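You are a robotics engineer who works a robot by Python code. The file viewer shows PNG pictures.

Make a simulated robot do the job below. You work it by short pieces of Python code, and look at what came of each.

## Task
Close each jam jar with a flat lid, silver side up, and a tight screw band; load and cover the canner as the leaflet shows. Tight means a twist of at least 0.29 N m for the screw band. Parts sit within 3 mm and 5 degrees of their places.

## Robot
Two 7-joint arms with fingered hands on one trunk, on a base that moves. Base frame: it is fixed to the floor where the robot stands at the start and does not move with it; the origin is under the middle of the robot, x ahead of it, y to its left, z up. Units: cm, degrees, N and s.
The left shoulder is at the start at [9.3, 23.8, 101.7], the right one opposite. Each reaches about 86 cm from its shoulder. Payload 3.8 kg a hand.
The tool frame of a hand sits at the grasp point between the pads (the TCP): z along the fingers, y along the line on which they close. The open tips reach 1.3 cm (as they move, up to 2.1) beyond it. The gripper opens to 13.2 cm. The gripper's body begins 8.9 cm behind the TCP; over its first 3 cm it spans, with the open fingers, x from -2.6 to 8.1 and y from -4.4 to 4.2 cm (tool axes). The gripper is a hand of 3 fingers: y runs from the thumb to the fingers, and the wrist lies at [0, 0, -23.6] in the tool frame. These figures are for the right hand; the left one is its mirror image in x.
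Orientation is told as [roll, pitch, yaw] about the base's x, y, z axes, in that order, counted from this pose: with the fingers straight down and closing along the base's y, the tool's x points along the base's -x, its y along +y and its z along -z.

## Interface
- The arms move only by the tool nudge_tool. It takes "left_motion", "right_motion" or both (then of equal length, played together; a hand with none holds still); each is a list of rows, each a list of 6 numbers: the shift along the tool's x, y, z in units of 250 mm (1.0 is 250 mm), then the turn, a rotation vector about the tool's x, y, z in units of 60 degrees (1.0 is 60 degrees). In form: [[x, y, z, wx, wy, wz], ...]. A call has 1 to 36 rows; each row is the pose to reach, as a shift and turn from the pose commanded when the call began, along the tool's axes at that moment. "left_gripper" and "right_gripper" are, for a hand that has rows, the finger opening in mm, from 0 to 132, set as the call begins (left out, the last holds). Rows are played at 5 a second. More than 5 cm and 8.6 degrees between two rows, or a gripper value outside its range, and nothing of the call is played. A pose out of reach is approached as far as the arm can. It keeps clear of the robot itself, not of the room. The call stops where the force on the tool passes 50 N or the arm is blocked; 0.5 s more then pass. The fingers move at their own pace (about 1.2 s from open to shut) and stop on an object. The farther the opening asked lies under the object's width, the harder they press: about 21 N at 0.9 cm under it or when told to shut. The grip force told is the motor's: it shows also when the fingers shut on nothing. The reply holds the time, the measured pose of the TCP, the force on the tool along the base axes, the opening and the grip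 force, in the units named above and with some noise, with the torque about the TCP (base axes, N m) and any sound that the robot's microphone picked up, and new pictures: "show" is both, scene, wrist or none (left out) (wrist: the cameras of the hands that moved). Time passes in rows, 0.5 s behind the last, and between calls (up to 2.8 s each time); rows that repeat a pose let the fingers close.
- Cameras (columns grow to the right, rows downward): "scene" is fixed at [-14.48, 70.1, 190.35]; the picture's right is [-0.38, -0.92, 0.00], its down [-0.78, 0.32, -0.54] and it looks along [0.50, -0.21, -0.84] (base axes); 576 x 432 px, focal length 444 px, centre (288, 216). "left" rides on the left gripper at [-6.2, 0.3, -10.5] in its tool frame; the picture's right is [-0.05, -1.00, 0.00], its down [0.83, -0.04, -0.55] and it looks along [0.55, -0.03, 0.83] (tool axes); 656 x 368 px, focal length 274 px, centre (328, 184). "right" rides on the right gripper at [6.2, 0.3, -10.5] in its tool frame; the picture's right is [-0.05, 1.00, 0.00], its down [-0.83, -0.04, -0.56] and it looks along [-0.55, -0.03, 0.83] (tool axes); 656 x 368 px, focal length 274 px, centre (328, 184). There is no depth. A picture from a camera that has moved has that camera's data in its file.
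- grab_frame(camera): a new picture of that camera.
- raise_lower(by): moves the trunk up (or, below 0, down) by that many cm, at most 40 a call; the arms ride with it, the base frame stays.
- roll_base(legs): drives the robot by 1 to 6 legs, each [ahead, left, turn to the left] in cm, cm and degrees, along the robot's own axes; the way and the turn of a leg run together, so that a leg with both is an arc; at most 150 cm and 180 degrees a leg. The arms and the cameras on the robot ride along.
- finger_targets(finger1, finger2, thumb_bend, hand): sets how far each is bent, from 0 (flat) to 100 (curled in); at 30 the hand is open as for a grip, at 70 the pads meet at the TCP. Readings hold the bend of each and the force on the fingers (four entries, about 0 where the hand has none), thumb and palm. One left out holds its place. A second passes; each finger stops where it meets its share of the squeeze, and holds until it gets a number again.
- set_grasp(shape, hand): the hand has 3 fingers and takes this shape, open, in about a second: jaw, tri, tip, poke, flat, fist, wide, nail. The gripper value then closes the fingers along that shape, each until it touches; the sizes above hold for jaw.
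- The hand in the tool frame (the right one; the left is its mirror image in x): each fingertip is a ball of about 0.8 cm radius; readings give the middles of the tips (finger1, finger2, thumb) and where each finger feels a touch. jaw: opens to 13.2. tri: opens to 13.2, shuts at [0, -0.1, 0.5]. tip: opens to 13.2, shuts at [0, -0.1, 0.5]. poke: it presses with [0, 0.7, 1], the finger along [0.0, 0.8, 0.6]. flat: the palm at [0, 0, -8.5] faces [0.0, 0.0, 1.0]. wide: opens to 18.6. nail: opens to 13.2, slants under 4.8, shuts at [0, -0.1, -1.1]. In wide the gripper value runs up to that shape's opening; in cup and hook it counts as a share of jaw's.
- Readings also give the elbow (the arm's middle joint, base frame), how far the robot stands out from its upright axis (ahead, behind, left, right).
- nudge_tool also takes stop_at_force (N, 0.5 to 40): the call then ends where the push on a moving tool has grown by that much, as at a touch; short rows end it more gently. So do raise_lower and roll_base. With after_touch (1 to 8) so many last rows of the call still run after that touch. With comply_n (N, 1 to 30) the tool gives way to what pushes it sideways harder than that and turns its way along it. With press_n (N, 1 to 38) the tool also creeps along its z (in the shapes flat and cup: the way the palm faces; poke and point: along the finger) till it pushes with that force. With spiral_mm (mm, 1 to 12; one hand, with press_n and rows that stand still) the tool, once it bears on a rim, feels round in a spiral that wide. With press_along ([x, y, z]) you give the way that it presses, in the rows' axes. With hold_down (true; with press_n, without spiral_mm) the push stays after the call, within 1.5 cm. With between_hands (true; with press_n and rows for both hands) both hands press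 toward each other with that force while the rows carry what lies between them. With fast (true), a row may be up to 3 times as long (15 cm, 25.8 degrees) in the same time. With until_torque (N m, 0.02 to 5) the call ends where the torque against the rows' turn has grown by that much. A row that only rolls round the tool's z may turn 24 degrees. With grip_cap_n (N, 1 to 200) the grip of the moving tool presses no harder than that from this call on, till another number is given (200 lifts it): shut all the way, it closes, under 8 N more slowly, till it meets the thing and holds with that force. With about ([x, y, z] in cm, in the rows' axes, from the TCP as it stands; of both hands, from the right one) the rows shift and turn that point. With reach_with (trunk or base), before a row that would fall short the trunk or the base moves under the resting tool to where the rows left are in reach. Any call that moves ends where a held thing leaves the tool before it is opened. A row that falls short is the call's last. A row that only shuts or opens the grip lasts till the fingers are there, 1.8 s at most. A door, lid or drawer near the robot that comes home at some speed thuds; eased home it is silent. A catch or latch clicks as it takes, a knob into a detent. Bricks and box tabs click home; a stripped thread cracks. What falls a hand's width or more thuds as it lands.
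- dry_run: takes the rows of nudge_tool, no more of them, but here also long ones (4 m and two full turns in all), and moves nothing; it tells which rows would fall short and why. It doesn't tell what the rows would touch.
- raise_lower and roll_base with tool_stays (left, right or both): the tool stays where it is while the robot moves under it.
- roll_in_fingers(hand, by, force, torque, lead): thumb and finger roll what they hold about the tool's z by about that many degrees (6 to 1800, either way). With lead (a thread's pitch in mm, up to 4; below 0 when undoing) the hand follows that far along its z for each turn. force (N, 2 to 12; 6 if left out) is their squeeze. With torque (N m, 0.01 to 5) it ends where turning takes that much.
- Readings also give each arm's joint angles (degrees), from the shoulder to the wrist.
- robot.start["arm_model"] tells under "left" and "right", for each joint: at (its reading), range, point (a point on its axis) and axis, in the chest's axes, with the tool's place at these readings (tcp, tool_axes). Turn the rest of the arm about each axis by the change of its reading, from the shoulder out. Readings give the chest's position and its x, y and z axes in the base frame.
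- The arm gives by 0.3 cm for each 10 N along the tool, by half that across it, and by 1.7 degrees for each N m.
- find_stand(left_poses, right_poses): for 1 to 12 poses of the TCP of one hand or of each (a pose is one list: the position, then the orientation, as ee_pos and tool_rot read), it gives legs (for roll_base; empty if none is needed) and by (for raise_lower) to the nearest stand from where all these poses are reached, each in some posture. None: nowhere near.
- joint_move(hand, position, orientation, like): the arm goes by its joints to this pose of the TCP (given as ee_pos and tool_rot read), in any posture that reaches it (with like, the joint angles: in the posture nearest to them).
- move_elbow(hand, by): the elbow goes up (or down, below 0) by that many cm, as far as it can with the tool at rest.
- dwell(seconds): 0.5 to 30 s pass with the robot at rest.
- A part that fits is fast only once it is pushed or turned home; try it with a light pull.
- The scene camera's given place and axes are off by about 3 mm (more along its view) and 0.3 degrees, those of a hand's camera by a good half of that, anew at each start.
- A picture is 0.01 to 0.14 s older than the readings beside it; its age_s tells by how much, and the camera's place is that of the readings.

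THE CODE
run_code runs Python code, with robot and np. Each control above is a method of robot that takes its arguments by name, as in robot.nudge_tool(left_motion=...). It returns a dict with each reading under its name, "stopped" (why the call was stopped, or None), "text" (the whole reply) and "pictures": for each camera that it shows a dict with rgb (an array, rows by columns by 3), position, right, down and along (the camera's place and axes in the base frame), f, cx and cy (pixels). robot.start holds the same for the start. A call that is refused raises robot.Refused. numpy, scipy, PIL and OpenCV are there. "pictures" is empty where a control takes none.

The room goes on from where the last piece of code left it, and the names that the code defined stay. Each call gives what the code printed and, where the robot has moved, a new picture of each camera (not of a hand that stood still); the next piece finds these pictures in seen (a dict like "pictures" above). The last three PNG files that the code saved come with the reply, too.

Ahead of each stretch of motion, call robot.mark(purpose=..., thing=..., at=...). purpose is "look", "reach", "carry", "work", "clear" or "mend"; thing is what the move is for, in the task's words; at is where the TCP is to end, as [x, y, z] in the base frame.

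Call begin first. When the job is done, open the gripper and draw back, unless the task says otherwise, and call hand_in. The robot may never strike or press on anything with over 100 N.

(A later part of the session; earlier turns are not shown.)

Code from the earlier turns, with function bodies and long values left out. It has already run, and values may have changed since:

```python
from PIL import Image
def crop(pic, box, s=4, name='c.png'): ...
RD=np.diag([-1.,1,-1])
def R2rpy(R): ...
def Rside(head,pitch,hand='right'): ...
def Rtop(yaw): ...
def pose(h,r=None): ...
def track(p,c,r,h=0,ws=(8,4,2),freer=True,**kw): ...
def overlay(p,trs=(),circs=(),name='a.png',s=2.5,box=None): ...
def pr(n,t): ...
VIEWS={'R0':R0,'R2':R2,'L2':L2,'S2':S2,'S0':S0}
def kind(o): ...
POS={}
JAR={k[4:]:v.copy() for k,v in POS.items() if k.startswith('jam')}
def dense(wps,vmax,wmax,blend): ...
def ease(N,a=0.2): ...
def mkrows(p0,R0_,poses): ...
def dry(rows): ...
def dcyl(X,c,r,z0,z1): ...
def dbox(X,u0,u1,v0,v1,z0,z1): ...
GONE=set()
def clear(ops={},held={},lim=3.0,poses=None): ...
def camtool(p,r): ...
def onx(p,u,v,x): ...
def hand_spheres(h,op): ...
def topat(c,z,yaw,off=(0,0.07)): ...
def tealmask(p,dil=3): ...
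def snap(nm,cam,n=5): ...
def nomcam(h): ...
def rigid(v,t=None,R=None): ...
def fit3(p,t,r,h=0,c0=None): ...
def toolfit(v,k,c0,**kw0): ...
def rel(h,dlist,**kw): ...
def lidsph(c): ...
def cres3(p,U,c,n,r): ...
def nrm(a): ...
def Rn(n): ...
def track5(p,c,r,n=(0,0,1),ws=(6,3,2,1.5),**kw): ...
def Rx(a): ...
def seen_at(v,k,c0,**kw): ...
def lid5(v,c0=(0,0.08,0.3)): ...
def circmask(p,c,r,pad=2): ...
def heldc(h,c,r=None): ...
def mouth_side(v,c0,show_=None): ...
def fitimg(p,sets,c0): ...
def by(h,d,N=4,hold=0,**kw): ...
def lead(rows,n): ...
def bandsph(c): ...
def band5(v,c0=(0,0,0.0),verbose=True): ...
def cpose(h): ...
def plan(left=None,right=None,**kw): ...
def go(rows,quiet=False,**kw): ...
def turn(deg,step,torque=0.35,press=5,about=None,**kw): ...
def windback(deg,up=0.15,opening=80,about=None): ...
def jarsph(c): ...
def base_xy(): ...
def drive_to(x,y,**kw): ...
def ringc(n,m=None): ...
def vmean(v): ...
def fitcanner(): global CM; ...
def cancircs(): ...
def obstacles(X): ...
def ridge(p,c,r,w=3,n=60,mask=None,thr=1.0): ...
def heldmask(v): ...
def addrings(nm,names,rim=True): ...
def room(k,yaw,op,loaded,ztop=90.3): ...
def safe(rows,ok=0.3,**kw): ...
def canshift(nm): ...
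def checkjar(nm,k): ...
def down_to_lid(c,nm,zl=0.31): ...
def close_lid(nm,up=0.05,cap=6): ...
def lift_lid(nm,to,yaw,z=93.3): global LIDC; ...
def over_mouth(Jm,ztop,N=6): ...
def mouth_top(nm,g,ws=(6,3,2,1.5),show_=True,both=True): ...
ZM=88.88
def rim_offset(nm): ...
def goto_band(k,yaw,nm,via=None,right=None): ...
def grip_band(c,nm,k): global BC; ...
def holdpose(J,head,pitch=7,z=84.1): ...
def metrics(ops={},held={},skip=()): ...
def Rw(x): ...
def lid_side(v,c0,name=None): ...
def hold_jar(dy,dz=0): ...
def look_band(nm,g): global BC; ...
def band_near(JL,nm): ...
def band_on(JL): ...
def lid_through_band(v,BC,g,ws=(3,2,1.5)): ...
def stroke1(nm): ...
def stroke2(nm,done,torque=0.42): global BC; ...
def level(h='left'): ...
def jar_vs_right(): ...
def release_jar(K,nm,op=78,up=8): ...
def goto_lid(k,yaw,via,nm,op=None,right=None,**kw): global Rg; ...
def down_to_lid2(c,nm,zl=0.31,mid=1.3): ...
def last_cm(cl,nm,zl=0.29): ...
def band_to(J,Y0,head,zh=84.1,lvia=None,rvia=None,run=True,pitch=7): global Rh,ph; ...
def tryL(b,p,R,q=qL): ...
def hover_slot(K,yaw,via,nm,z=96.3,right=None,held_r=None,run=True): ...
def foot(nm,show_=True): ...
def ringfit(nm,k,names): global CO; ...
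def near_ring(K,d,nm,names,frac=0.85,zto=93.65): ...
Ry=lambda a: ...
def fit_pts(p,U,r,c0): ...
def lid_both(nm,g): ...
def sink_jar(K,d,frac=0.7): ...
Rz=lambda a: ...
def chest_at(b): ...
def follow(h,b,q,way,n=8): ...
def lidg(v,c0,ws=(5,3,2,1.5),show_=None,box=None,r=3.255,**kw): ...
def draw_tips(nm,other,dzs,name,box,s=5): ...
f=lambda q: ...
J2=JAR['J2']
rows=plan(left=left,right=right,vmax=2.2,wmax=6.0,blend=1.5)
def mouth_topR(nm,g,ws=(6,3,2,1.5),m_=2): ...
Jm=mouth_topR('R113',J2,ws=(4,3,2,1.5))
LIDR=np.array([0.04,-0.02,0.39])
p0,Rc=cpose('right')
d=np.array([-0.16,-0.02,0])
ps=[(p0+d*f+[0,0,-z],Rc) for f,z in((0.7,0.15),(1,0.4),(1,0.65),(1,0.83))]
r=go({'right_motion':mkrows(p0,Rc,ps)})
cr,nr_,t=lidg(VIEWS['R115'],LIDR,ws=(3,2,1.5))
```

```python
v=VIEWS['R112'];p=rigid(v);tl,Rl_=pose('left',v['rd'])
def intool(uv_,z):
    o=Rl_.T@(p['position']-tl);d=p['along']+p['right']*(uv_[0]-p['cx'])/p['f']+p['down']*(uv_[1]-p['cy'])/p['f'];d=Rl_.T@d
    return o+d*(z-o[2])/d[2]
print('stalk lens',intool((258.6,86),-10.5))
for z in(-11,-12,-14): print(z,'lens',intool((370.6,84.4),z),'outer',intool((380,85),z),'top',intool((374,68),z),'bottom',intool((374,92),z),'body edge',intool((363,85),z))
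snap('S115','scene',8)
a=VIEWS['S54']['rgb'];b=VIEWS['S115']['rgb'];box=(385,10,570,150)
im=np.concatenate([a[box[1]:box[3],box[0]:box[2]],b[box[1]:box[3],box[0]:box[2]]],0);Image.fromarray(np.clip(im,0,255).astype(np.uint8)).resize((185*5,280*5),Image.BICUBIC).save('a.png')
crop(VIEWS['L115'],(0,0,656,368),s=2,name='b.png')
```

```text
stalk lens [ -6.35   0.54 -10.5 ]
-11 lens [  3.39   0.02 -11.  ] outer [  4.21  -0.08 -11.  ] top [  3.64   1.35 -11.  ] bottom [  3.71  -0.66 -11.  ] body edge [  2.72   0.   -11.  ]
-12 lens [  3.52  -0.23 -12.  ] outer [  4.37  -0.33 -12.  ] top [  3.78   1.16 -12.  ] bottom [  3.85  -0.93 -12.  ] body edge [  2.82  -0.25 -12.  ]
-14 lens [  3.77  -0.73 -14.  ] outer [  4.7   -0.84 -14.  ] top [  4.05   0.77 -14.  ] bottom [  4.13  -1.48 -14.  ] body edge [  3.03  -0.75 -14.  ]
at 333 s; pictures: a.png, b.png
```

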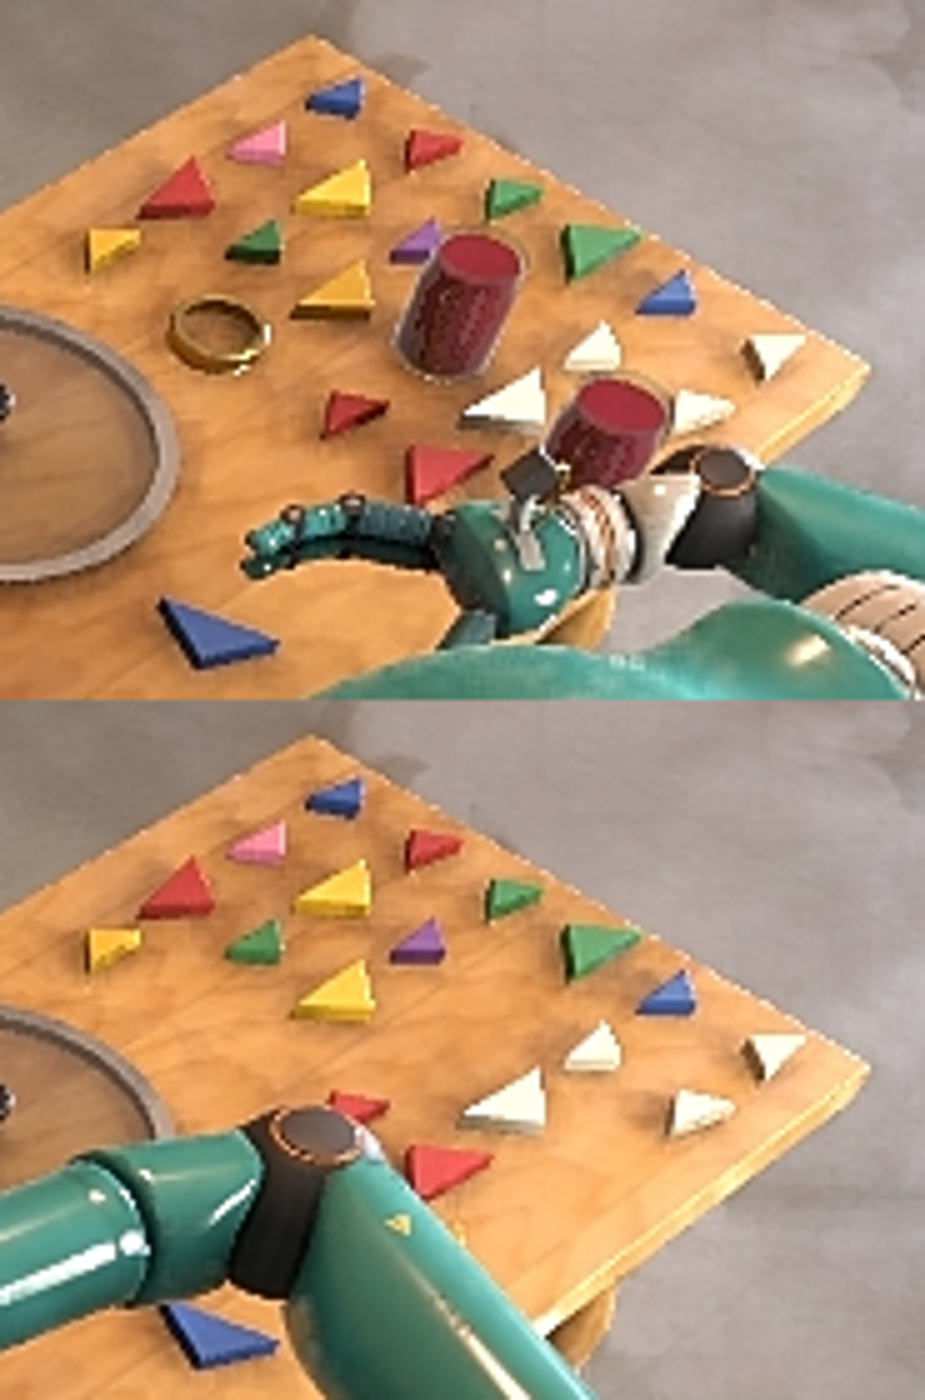

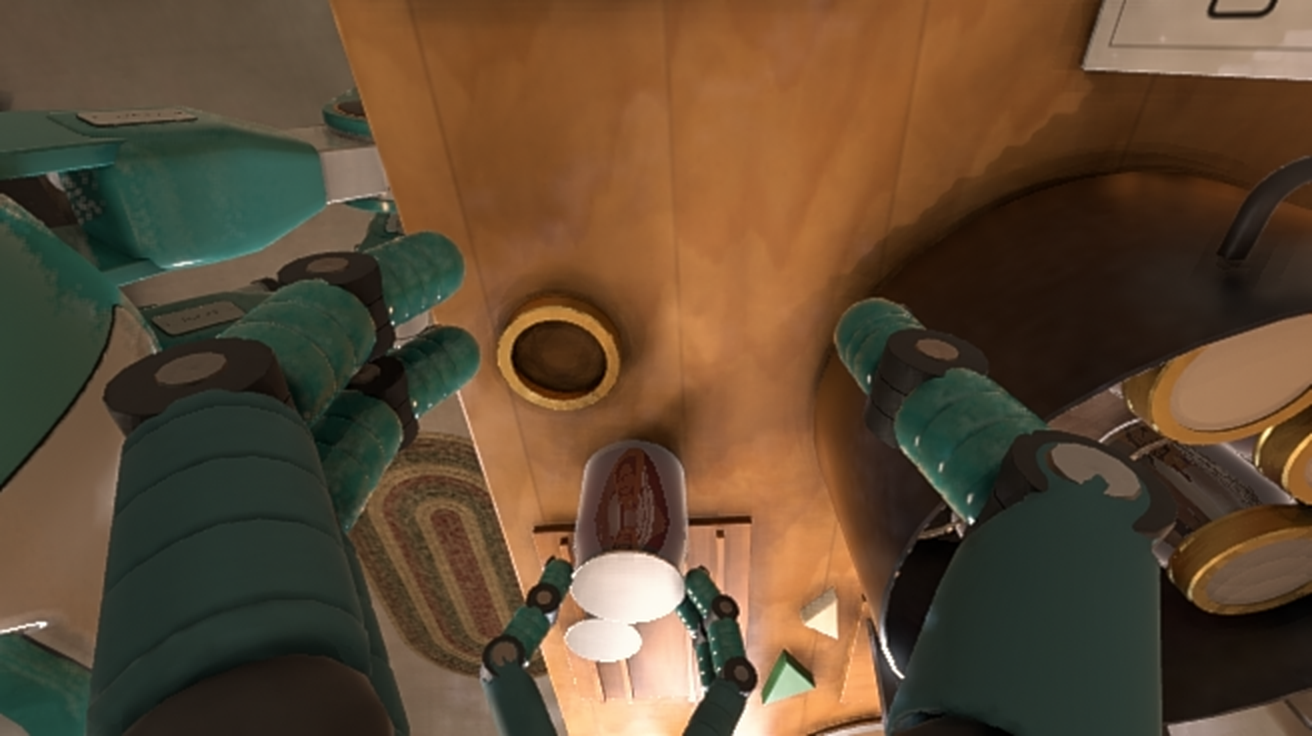

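```python
_hs=hand_spheres
def hand_spheres(h,op):
    s=1 if h=='right' else -1
    return np.r_[_hs(h,op),[[-3.3*s,0,-11.6,1.25],[-3.5*s,0,-13.6,1.25]]]
Jm=np.array([45.35,33.97,ZM]);JAR['J2']=Jm.copy();GONE.add('lid_FL')
ph,Rh=holdpose(Jm,60,7,84.45);pr_,Rr=cpose('right');pl,Rl=cpose('left');B=POS['hole_B3']
right=[(pr_+[0,0,1.2],Rr),(np.r_[Jm[:2],89.6]-1.5*Rside(75,0)[:,2],Rside(76,48)),(ph-1.5*Rh[:,2]+[0,0,1.2],Rside(62,14)),(ph,Rh)]
left=[(np.array([40.5,48.5,94]),Rtop(104)),topat(B+[0,0.8,0],89.5,106),topat(B,85.6,106)]
rows=plan(left=left,right=right,vmax=2.4,wmax=7.5,blend=1.0)
ops={'right':10.2}
ok=safe(rows,ops=ops);print(ok,len(rows['left_motion']))
print({k:round(float(v),1) for k,v in metrics(ops=ops).items() if v<4 or k[1]=='wrist'})
S=hand_spheres('right',10.2)
for (a,Ra),(b_,Rb) in list(zip(plan.poses['left'],plan.poses['right'])):
    X=S[:,:3]@Rb.T+b_;print(a,b_,Rb[:,2].round(2),round((dcyl(X,Jm,3.55,80,89.1)-S[:,3]).min(),1),round((dcyl(X,POS['lid_FM'],3.3,80,81.9)-S[:,3]).min(),1),round((dbox(X,47.2,60,-10,14,80,81.45)-S[:,3]).min(),1))
```

```text
clear left {}
 clear right {'table': (1.4, 15), 'rack': (0.3, 15), 'J2': (1.2, 15)}
 hands apart 5.1 15
True 15
{('left', 'B3'): 3.1, ('left', 'wrist'): 29.2, ('right', 'table'): 1.4, ('right', 'rack'): 0.3, ('right', 'J2'): 1.2, ('right', 'B3'): 3.3, ('right', 'wrist'): 30.3}
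[41.83 54.59 97.25] [45.35 33.85 89.77] [ 0.02  0.07 -1.  ] 1.5 14.9 7.4
[41.66 53.83 96.84] [45.32 33.76 90.3 ] [ 0.02  0.11 -0.99] 1.6 15.0 7.9
[41.43 52.76 96.27] [45.27 33.58 90.36] [ 0.04  0.2  -0.98] 1.6 14.7 7.8
[41.16 51.53 95.62] [45.2  33.35 90.19] [ 0.06  0.31 -0.95] 1.6 14.3 7.5
[40.9  50.32 94.97] [45.14 33.12 90.03] [ 0.08  0.41 -0.91] 1.7 13.8 7.1
[40.63 49.15 94.24] [45.07 32.89 89.86] [ 0.11  0.51 -0.85] 1.7 13.3 6.8
[40.37 48.04 93.42] [45.   32.67 89.67] [ 0.14  0.6  -0.79] 1.7 12.6 6.4
[40.11 47.01 92.5 ] [44.93 32.51 89.25] [ 0.19  0.68 -0.71] 1.6 11.6 5.9
[39.86 46.04 91.53] [44.85 32.42 88.61] [ 0.25  0.74 -0.63] 1.6 10.4 5.2
[39.62 45.1  90.51] [44.76 32.35 87.9 ] [ 0.3   0.79 -0.54] 1.6 9.0 4.5
[39.46 44.35 89.39] [44.68 32.28 87.19] [ 0.36  0.82 -0.44] 1.6 7.6 3.7
[39.36 43.81 88.15] [44.61 32.23 86.47] [ 0.41  0.85 -0.33] 1.6 6.2 3.0
[39.34 43.5  86.99] [44.76 32.52 85.69] [ 0.46  0.86 -0.24] 1.5 5.2 2.2
[39.34 43.32 86.11] [45.04 33.03 84.98] [ 0.48  0.86 -0.16] 1.4 4.4 1.5
[39.34 43.22 85.6 ] [45.28 33.44 84.51] [ 0.5   0.86 -0.12] 1.3 3.9 1.1
at 333 s; pictures: scene
```

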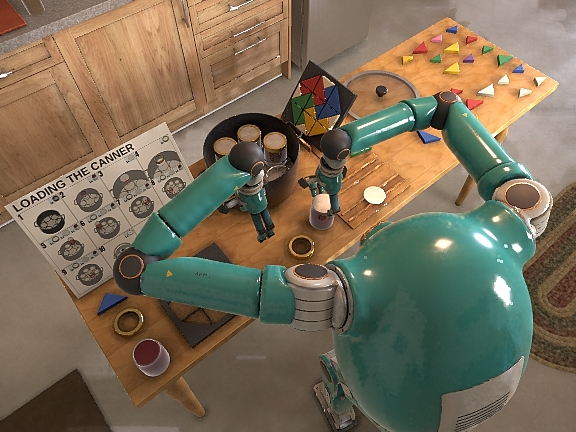

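```python
hz=Rside(60,0)[:,2]
right=[(pr_+[0,0,3.0],Rr),(np.r_[Jm[:2],91.5]-6.5*Rside(72,0)[:,2],Rside(74,52)),(ph-6.0*hz+[0,0,2.0],Rside(61,10)),(ph,Rh)]
rows=plan(left=left,right=right,vmax=2.4,wmax=7.0,blend=1.0)
ok=safe(rows,ops=ops);print(ok,len(rows['left_motion']))
print({k:round(float(v),1) for k,v in metrics(ops=ops).items() if v<4 or k[1]=='wrist'})
for (a,Ra),(b_,Rb) in list(zip(plan.poses['left'],plan.poses['right'])):
    X=S[:,:3]@Rb.T+b_;print(a,b_,Rb[:,2].round(2),round((dcyl(X,Jm,3.55,80,89.1)-S[:,3]).min(),1),round((dcyl(X,POS['lid_FM'],3.3,80,81.9)-S[:,3]).min(),1),round((dbox(X,47.2,60,-10,14,80,81.45)-S[:,3]).min(),1))
```

```text
clear left {}
 clear right {'table': (1.4, 19), 'rack': (0.3, 19), 'J2': (1.2, 19)}
 hands apart 5.1 19
True 19
{('left', 'B3'): 3.1, ('left', 'wrist'): 29.2, ('right', 'table'): 1.4, ('right', 'rack'): 0.3, ('right', 'J2'): 1.2, ('right', 'B3'): 3.3, ('right', 'wrist'): 26.8}
[41.86 54.73 97.32] [45.36 33.89 90.17] [ 0.01  0.05 -1.  ] 1.6 15.2 7.9
[41.74 54.18 97.03] [45.32 33.78 91.24] [ 0.02  0.06 -1.  ] 2.0 15.6 8.8
[41.59 53.48 96.66] [45.2  33.39 92.04] [ 0.02  0.1  -1.  ] 2.6 15.6 9.5
[41.39 52.56 96.17] [44.9  32.5  92.18] [ 0.04  0.18 -0.98] 2.8 14.8 9.4
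[41.18 51.61 95.66] [44.55 31.44 92.03] [ 0.06  0.28 -0.96] 2.8 13.6 9.1
[40.96 50.63 95.14] [44.19 30.35 91.87] [ 0.09  0.38 -0.92] 2.9 12.4 8.8
[40.75 49.68 94.59] [43.83 29.27 91.71] [ 0.12  0.48 -0.87] 3.3 11.3 8.5
[40.55 48.79 93.99] [43.5  28.33 91.5 ] [ 0.16  0.56 -0.81] 3.8 10.3 8.1
[40.34 47.92 93.32] [43.25 27.88 91.  ] [ 0.2   0.64 -0.74] 4.0 9.4 7.6
[40.14 47.12 92.61] [43.08 27.9  90.26] [ 0.26  0.7  -0.66] 3.8 8.8 6.8
[39.94 46.33 91.82] [42.91 27.97 89.48] [ 0.31  0.76 -0.57] 3.7 7.9 6.0
[39.74 45.57 91.05] [42.75 28.04 88.72] [ 0.36  0.8  -0.48] 3.7 7.0 5.3
[39.57 44.87 90.22] [42.58 28.11 87.94] [ 0.4   0.84 -0.37] 3.7 5.9 4.5
[39.45 44.32 89.33] [42.43 28.2  87.17] [ 0.44  0.85 -0.27] 3.8 4.6 3.7
[39.37 43.88 88.35] [42.68 28.88 86.41] [ 0.47  0.86 -0.19] 3.4 3.7 2.9
[39.34 43.59 87.38] [43.47 30.31 85.72] [ 0.49  0.86 -0.15] 2.4 3.6 2.2
[39.34 43.42 86.57] [44.29 31.74 85.17] [ 0.49  0.86 -0.14] 1.7 4.0 1.6
[39.34 43.3  85.97] [44.9  32.78 84.76] [ 0.49  0.86 -0.13] 1.4 3.9 1.3
[39.34 43.22 85.6 ] [45.28 33.44 84.51] [ 0.5   0.86 -0.12] 1.3 3.9 1.1
at 333 s; pictures: scene
```

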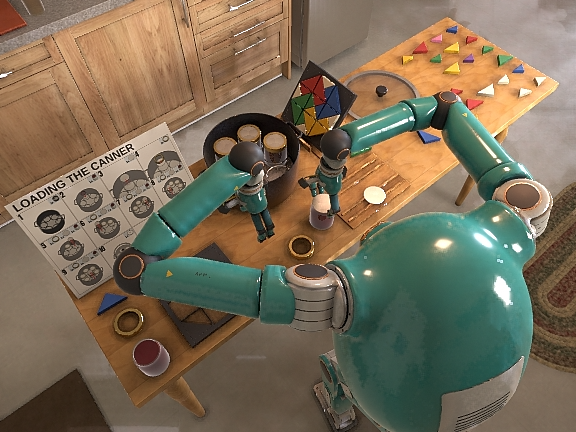

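```python
right=[(pr_+[0,0,3.0],Rr),(np.r_[Jm[:2],91.5]-6.5*Rside(80,0)[:,2],Rside(88,50)),(ph-6.0*Rside(63,0)[:,2]+[0,0,2.2],Rside(66,12)),(ph,Rh)]
rows=plan(left=left,right=right,vmax=2.4,wmax=7.0,blend=1.0)
ok=safe(rows,ops=ops);m=metrics(ops=ops);print(ok,len(rows['left_motion']),{k:round(float(v),1) for k,v in m.items() if v<4 or k[1]=='wrist'})
print([round((dcyl(S[:,:3]@Rb.T+b_,Jm,3.55,80,89.1)-S[:,3]).min(),1) for b_,Rb in plan.poses['right']])
if ok and m['right','wrist']>29 and m['right','J2']>1.1:
    robot.mark(purpose='reach',thing='jam jar and screw band',at=[float(x) for x in ph])
    r=go(lead(rows,3),right_gripper=102)
    snap('R116','right');cl_=lid_side(VIEWS['R116'],np.r_[Jm[:2],89.1],name='b.png')
    snap('L116','left');c,t=seen_at(VIEWS['L116'],'hole',B)
```

```text
clear left {}
 clear right {'table': (1.4, 19), 'rack': (0.3, 19), 'J2': (1.2, 19)}
 hands apart 5.1 19
True 19 {('left', 'B3'): 3.1, ('left', 'wrist'): 29.2, ('right', 'table'): 1.4, ('right', 'rack'): 0.3, ('right', 'J2'): 1.2, ('right', 'B3'): 3.3, ('right', 'wrist'): 29.9}
[np.float64(1.6), np.float64(2.0), np.float64(2.6), np.float64(2.8), np.float64(2.7), np.float64(2.9), np.float64(3.2), np.float64(3.5), np.float64(3.6), np.float64(3.4), np.float64(3.3), np.float64(3.3), np.float64(3.4), np.float64(3.6), np.float64(3.3), np.float64(2.4), np.float64(1.6), np.float64(1.3), np.float64(1.3)]
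t=338.3 stopped=None
 left: p=[39.44, 43.27, 85.63] rot=[0.2, -0.1, 105.7] F=[-0.2, 0.1, -0.3] T=[0.0, -0.02, -0.01] open=8.33 grip=0.0
   q=[73.9, 55.2, -56.5, 135.5, -102.4, 99.4, 107.8] elbow=[38.03, 72.64, 105.17]
 right: p=[45.09, 33.54, 84.17] rot=[-1.0, 82.9, -120.7] F=[0.4, 0.5, -0.1] T=[-0.01, -0.02, 0.04] open=10.25 grip=0.0
   q=[22.3, 38.2, -42.8, 123.1, 35.4, -13.9, 83.5] elbow=[16.9, -11.82, 85.99]
  extra {"left joints allow a turn about the tool's z of": [280.0, -60.0], "right joints allow a turn about the tool's z of": [140.0, -360.0]}
 lid (side view) [45.13 33.92 89.17] 0.17 in tool [ 5.01 -0.16 -0.27]
 seen hole [39.22 43.1  81.43] map [39.27 43.2  81.37] rms 0.14 90
at 338 s; pictures: scene, right, left, b.png
```

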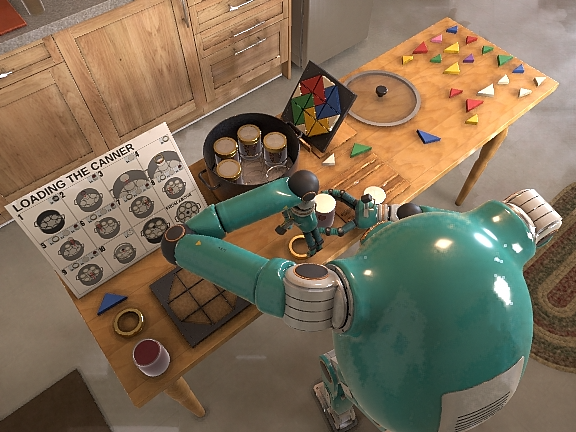

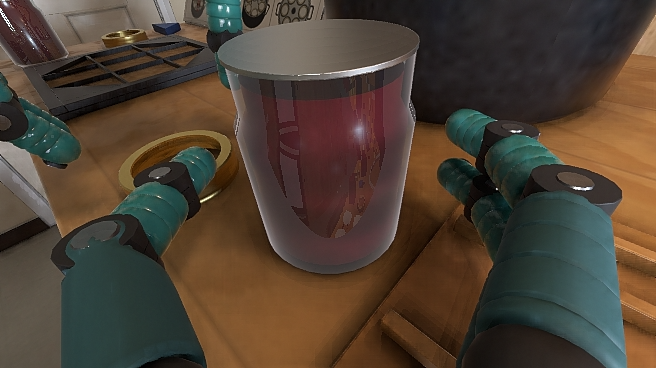

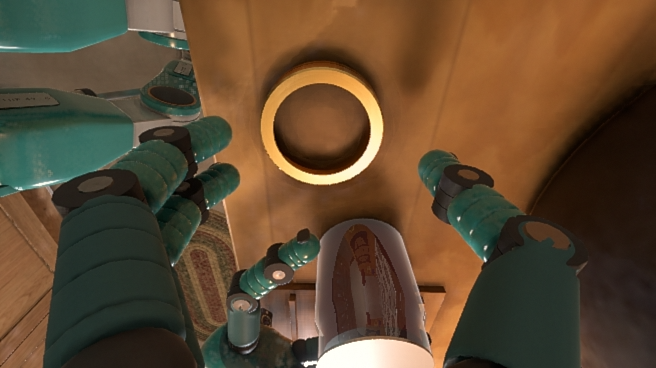

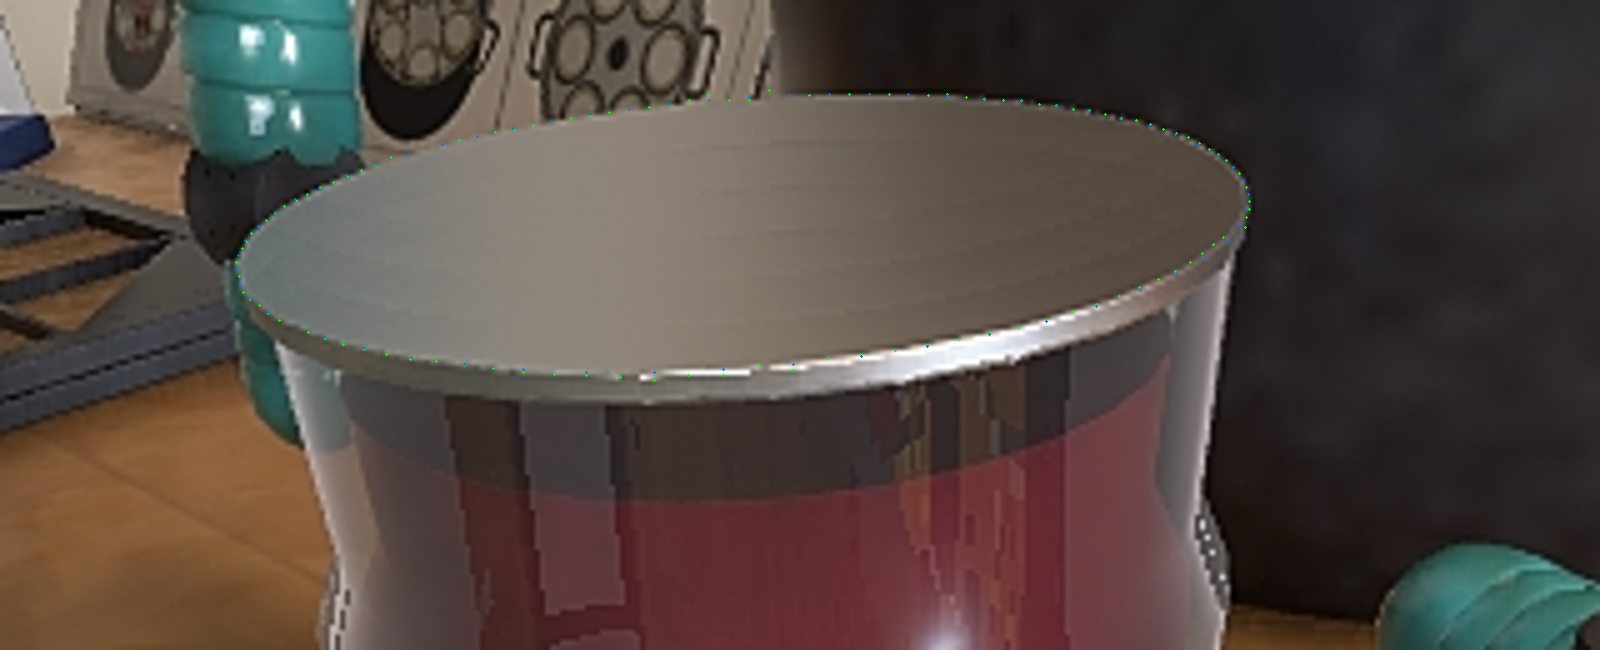

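```python
p0,Rc=cpose('left');Rm=pose('left')[1];c[2]=81.42
pg=c-Rm@np.array([-0.03,-0.05,0.05])
rows=plan(left=[(pg,Rtop(R2rpy(Rc)[2]))],N=6);clear(lim=1.5)
rows['right_motion']=[[0,0.22/25,-0.08/25,0,0,0]]*6
robot.mark(purpose='reach',thing='screw band',at=[float(x) for x in pg])
r=go(rows,right_gripper=55,grip_cap_n=200);print(r['left_finger forces'],r['right_finger forces'],r['right_fingertips'])
if r['stopped'] is None:
    r=rel('left',[[0,0,0]]*2,left_gripper=50,grip_cap_n=200);print(r['left_fingertips'],r['left_finger forces'],r['right_finger forces'])
snap('L117','left');c3,n,t=band5(VIEWS['L117'],[-.07,-.07,0]);GONE.add('B3');BC=RD@t['c']
snap('R117','right');cl_=lid_side(VIEWS['R117'],cl_)
```

```text
clear left {'table': (0.1, 6), 'B3': (0.4, 5)}
 hands apart 4.8 1
t=340.0 stopped=None
 left: p=[39.18, 42.8, 81.39] rot=[0.3, -0.1, 105.7] F=[0.0, 0.2, 2.4] T=[0.03, 0.12, -0.04] open=8.33 grip=0.1
   q=[69.8, 53.3, -60.7, 133.4, -109.9, 96.8, 106.3] elbow=[36.93, 72.75, 102.71]
 right: p=[45.38, 33.27, 84.37] rot=[-0.8, 82.9, -120.5] F=[1.0, -0.1, 1.0] T=[-0.01, 0.02, 0.0] open=6.28 grip=19.1
   q=[22.7, 38.9, -42.8, 123.0, 35.9, -13.6, 83.6] elbow=[17.0, -11.9, 86.38]
  extra {'left_touch': [[-1.15, 5.25, 1.42], [1.29, 5.16, 1.37], None], 'right_touch': [[1.14, 3.14, 0.52], [-1.18, 3.08, 0.41], [-0.01, -3.71, 0.4]], "left joints allow a turn about the tool's z of": [290.0, -70.0], "right joints allow a turn about the tool's z of": [140.0, -360.0]}
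[1.5, 0.7, 0.0, 0.0, 0.0, 0.1] [10.7, 10.4, 0.0, 0.0, 19.8, 0.1] [[1.19, 3.63, 0.53], [-1.18, 3.69, 0.58], [-0.05, -4.29, 0.35]]
t=341.2 stopped=None
 left: p=[39.19, 42.8, 81.38] rot=[-0.2, 0.2, 106.2] F=[0.0, 0.3, -1.1] T=[-0.02, 0.02, 0.04] open=6.27 grip=21.1
   q=[69.6, 53.4, -60.6, 133.7, -110.4, 96.7, 106.9] elbow=[36.88, 72.78, 102.56]
  extra {'left_mean force': [-0.2, 0.16, 1.34], 'left_touch': [[-1.06, 3.4, 0.46], [1.04, 3.22, 0.54], [-0.06, -3.52, 0.46]], 'right_mean force': [1.51, -0.41, -0.25], "left joints allow a turn about the tool's z of": [290.0, -70.0]}
[[-1.23, 3.88, 0.5], [1.25, 3.72, 0.46], [0.02, -4.24, 0.39]] [10.7, 10.0, 0.0, 0.0, 20.2, 0.1] [9.6, 9.5, 0.1, 0.0, 17.8, 0.1]
 band in tool [-0.32 -0.16 -0.09] tilt deg [ 0.22 -0.45] 90 0.12 | level fit [-0.32 -0.16 -0.08] 0.17
 lid (side view) [45.24 33.9  89.35] 0.19 in tool [ 5.   -0.44 -0.15]
at 341 s; pictures: scene, right, left
```

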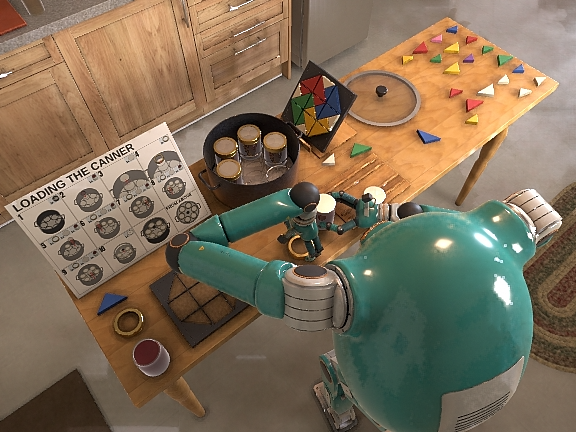

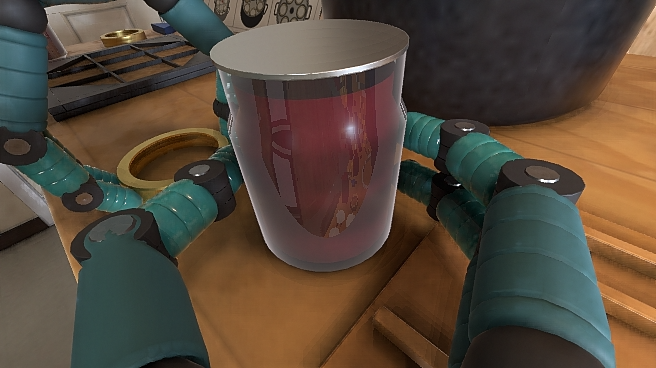

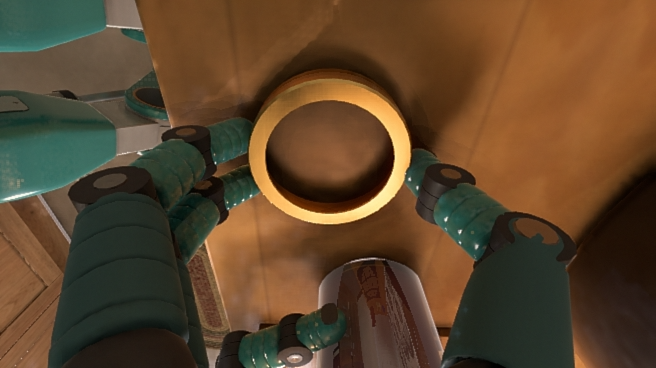

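```python
p0,Rc=cpose('left')
rows=plan(left=[(p0+[0,0.3,8.0],Rtop(118)),(np.array([41,40.5,93.2]),Rtop(135)),topat(Jm,92.2,157,BC[:2])],vmax=2.6,blend=1.0)
ok=safe(rows,held={'left':bandsph(BC)});m=metrics(held={'left':bandsph(BC)});print(len(rows['left_motion']),{k[1]:round(float(v),1) for k,v in m.items() if v<4 or k[1]=='wrist'})
if ok and m['left','J2']>1.2:
    robot.mark(purpose='carry',thing='screw band',at=[45.3,34.0,90.0])
    r=go(rows);JL=look_band('L118',Jm);c=lid_both('L118',JL)
```

```text
clear left {'table': (1.0, 1), 'J2': (1.6, 10)}
 hands apart 2.5 10
10 {'table': 1.0, 'J2': 1.6, 'wrist': 29.8}
t=343.6 stopped=None
 left: p=[45.48, 33.91, 92.32] rot=[0.0, 0.1, 157.1] F=[-0.2, 0.0, -1.3] T=[0.02, -0.04, 0.05] open=6.23 grip=21.2
   q=[94.2, 41.9, -60.9, 115.8, -92.7, 99.9, 159.8] elbow=[43.88, 63.11, 110.78]
  extra {'left_touch': [[-1.2, 3.38, 0.55], [0.99, 3.23, 0.46], [-0.06, -3.65, 0.38]], "left joints allow a turn about the tool's z of": [330.0, -10.0]}
 band in tool [-0.33 -0.16 -0.1 ] tilt deg [-0.24 -0.34] 85 0.24 | level fit [-0.33 -0.16 -0.11] 0.26
 lid on jar (array([45.22, 33.98, 89.08]), 3.255, 68, 0.26)
 lid-band [-0.02 -0.2  -3.34]
 lid both [45.23 33.98 89.07] 0.15571755709887763 68 0 lid-band [-0.01 -0.21 -3.35]
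at 344 s; pictures: scene, left, a.png
```

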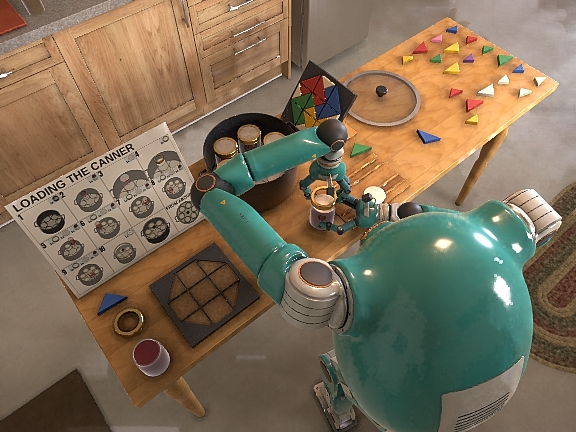

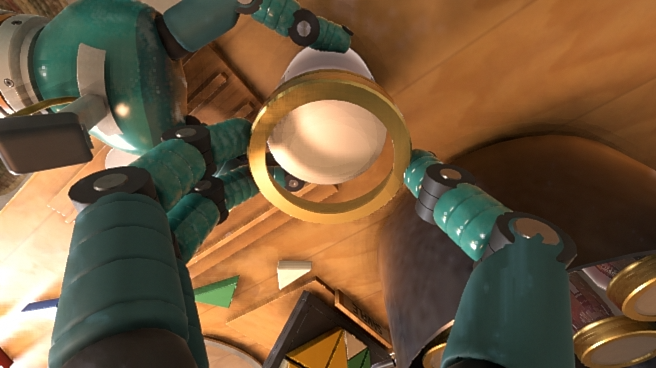

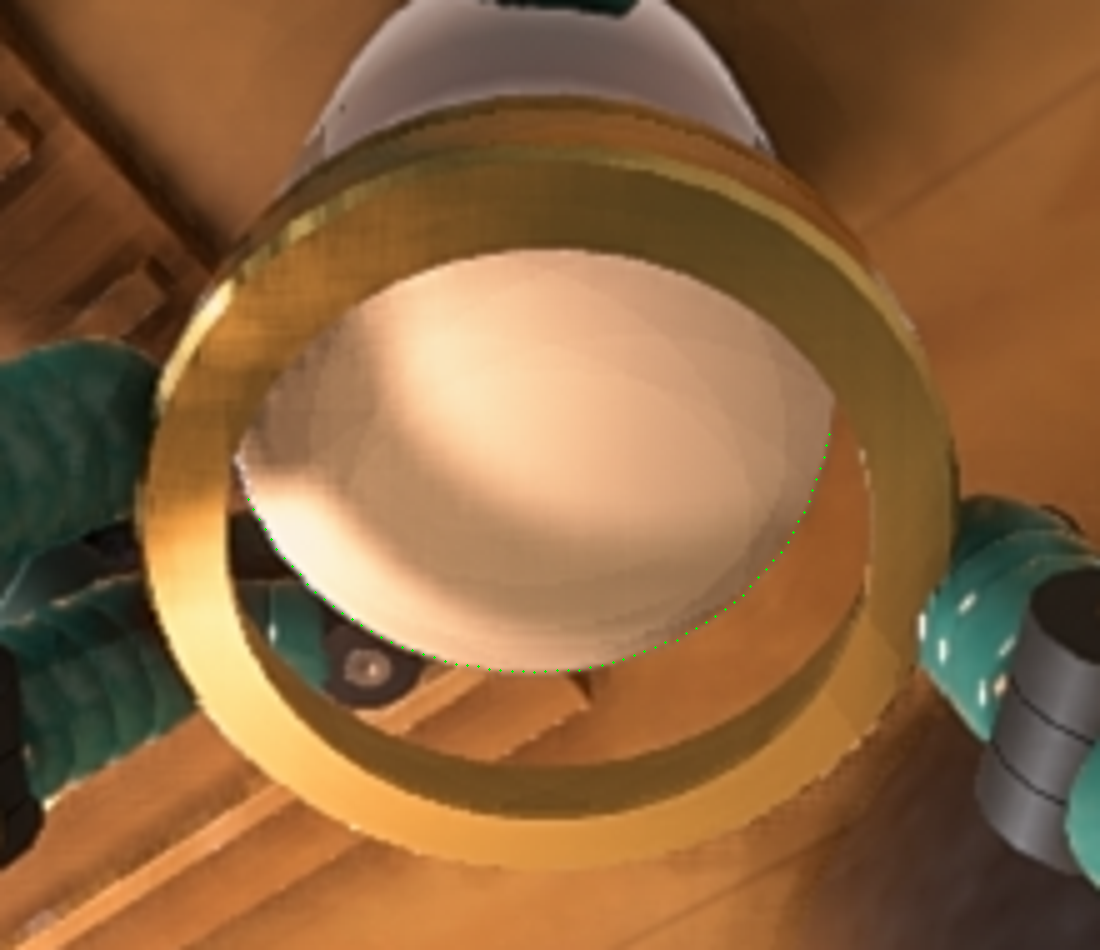

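```python
def turn_clear(J,bc,rp,op=6.3):
    SL=hand_spheres('left',op);SR=hand_spheres('right',6.3);XR=SR[:,:3]@rp[1].T+rp[0];o=[]
    for z in(90,89.1):
        for y in range(0,360,5):
            p,R=topat(J,z,y,bc[:2]);X=SL[:,:3]@R.T+p;o.append((np.linalg.norm(X[:,None]-XR[None],axis=2)-SL[:,3][:,None]-SR[:,3]).min())
    return round(min(o),2)
print('now',turn_clear(JL,BC,pose('right')),turn_clear(JL,BC,pose('right'),8.0),'J6 was',turn_clear(np.array([51.55,-4.0]),np.array([.03,-.14]),pose('right',VIEWS['R94']['rd'])),turn_clear(np.array([51.55,-4.0]),np.array([-.09,-.12]),pose('right',VIEWS['R94']['rd']),8.0))
JL=band_near(c,'L119');snap('R119','right');crop(VIEWS['R119'],(170,0,490,130),s=5,name='b.png')
```

```text
now 1.38 1.23 J6 was 1.25 1.08
[45.6, 33.69, 90.69] [0.0, 0.2, 157.0] [0.1, 0.1, -0.3] [9.5, 9.3, 0.1, 0.1, 17.9, 0.0]
 band in tool [-0.32 -0.16 -0.09] tilt deg [-0.22 -0.56] 78 0.26 | level fit [-0.33 -0.16 -0.11] 0.3
 lid on jar (array([45.37, 34.  , 89.08]), 3.255, 58, 0.22)
 lid-band [ 0.    0.04 -1.7 ]
at 345 s; pictures: scene, left, a.png, b.png
```

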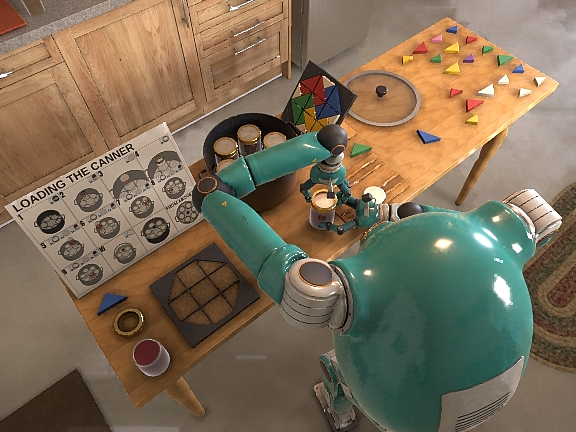

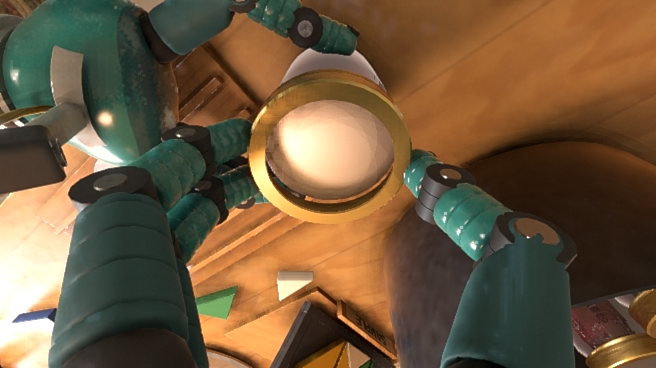

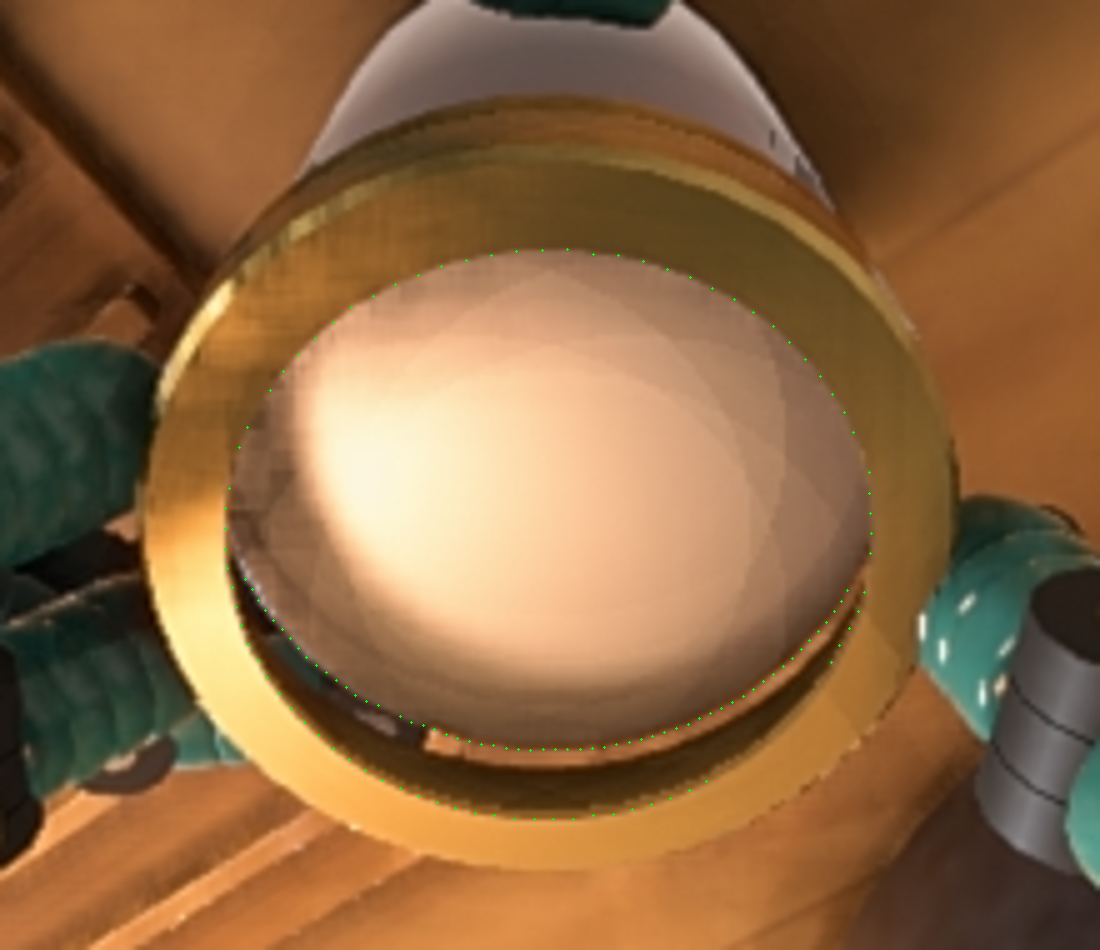

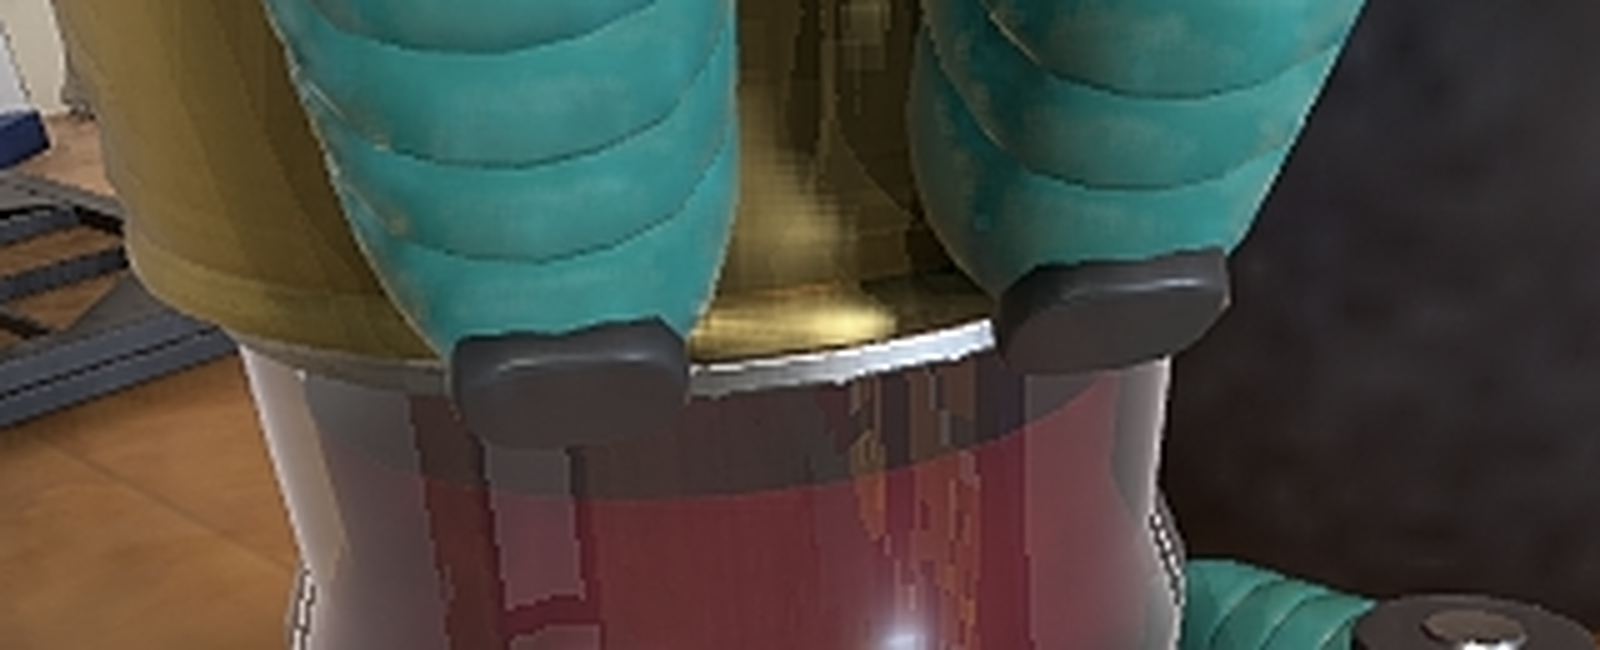

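```python
r=band_on(0.5*(JL+heldc('left',BC)));snap('L120','left');c3,n,t=band5(VIEWS['L120'],BC)
```

```text
t=346.9 stopped=stopped in row 8 (left hand): the force on the tool changed by as much as was asked; the commanded pose now lies on the row's line, as far along as the tool got
 left: p=[45.51, 33.66, 89.84] rot=[0.0, 0.2, 157.0] F=[-0.1, 0.0, 1.4] T=[0.02, -0.02, -0.03] open=6.26 grip=21.3
   q=[92.0, 41.2, -62.9, 115.6, -96.0, 98.2, 159.2] elbow=[43.73, 63.54, 109.64]
  extra {'left_touch': [[-1.1, 3.4, 0.52], [0.99, 3.14, 0.5], [-0.14, -3.52, 0.39]], "left joints allow a turn about the tool's z of": [330.0, -10.0], 'stopped in row 8 (left hand)': "the force on the tool changed by as much as was asked; the commanded pose now lies on the row's line, as far along as the tool got"}
band top [45.28 33.94 89.93]
 band in tool [-0.33 -0.17 -0.12] tilt deg [-0.18 -0.3 ] 77 0.24 | level fit [-0.34 -0.17 -0.13] 0.25
at 347 s; pictures: scene, left
```

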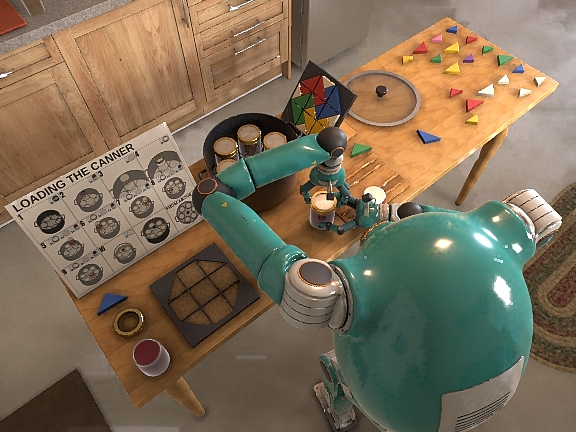

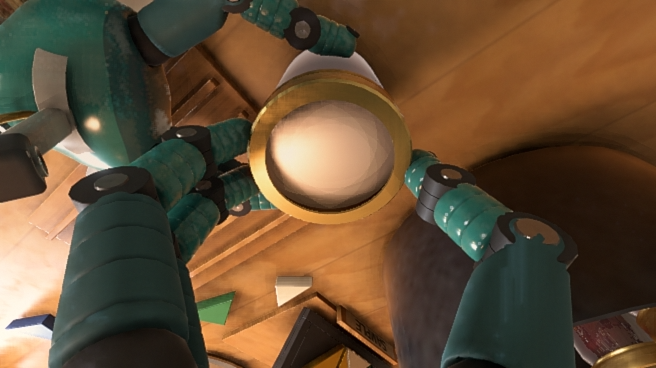

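```python
BC=np.array([-0.33,-0.17,-0.11])
robot.mark(purpose='work',thing='screw band',at=[45.3,34.0,89.2])
r,d1=stroke1('L121')
```

```text
t=351.5 stopped=None
 left: p=[45.66, 33.89, 89.34] rot=[-0.1, 0.0, -165.2] F=[0.5, -1.4, 2.7] T=[0.01, 0.01, 0.05] open=6.27 grip=21.1
   q=[96.8, 43.6, -69.8, 115.4, -93.3, 91.7, -163.0] elbow=[43.92, 63.58, 112.23]
  extra {'left_touch': [[-1.04, 3.34, 0.54], [1.05, 3.25, 0.51], [-0.05, -3.76, 0.45]], "left joints allow a turn about the tool's z of": [10.0, -340.0]}
t=351.5 stopped=None
 right: p=[45.35, 33.29, 84.37] rot=[-0.7, 82.8, -120.6] F=[-0.1, 0.4, 0.1] T=[-0.01, 0.0, -0.05] open=6.25 grip=16.9
   q=[22.5, 38.7, -42.6, 123.2, 35.6, -13.9, 83.6] elbow=[16.86, -11.87, 86.02]
 turned 322.2 sank 0.5 [10.9, 11.1, 0.1, 0.1, 20.3, 0.0] [9.2, 8.8, 0.1, 0.1, 18.2, 0.1]
 band in tool [-0.35 -0.21 -0.18] tilt deg [-0.08 -0.09] 90 0.23 | level fit [-0.36 -0.21 -0.19] 0.24
band top [45.26 34.   89.53]
at 352 s; pictures: scene, left
```

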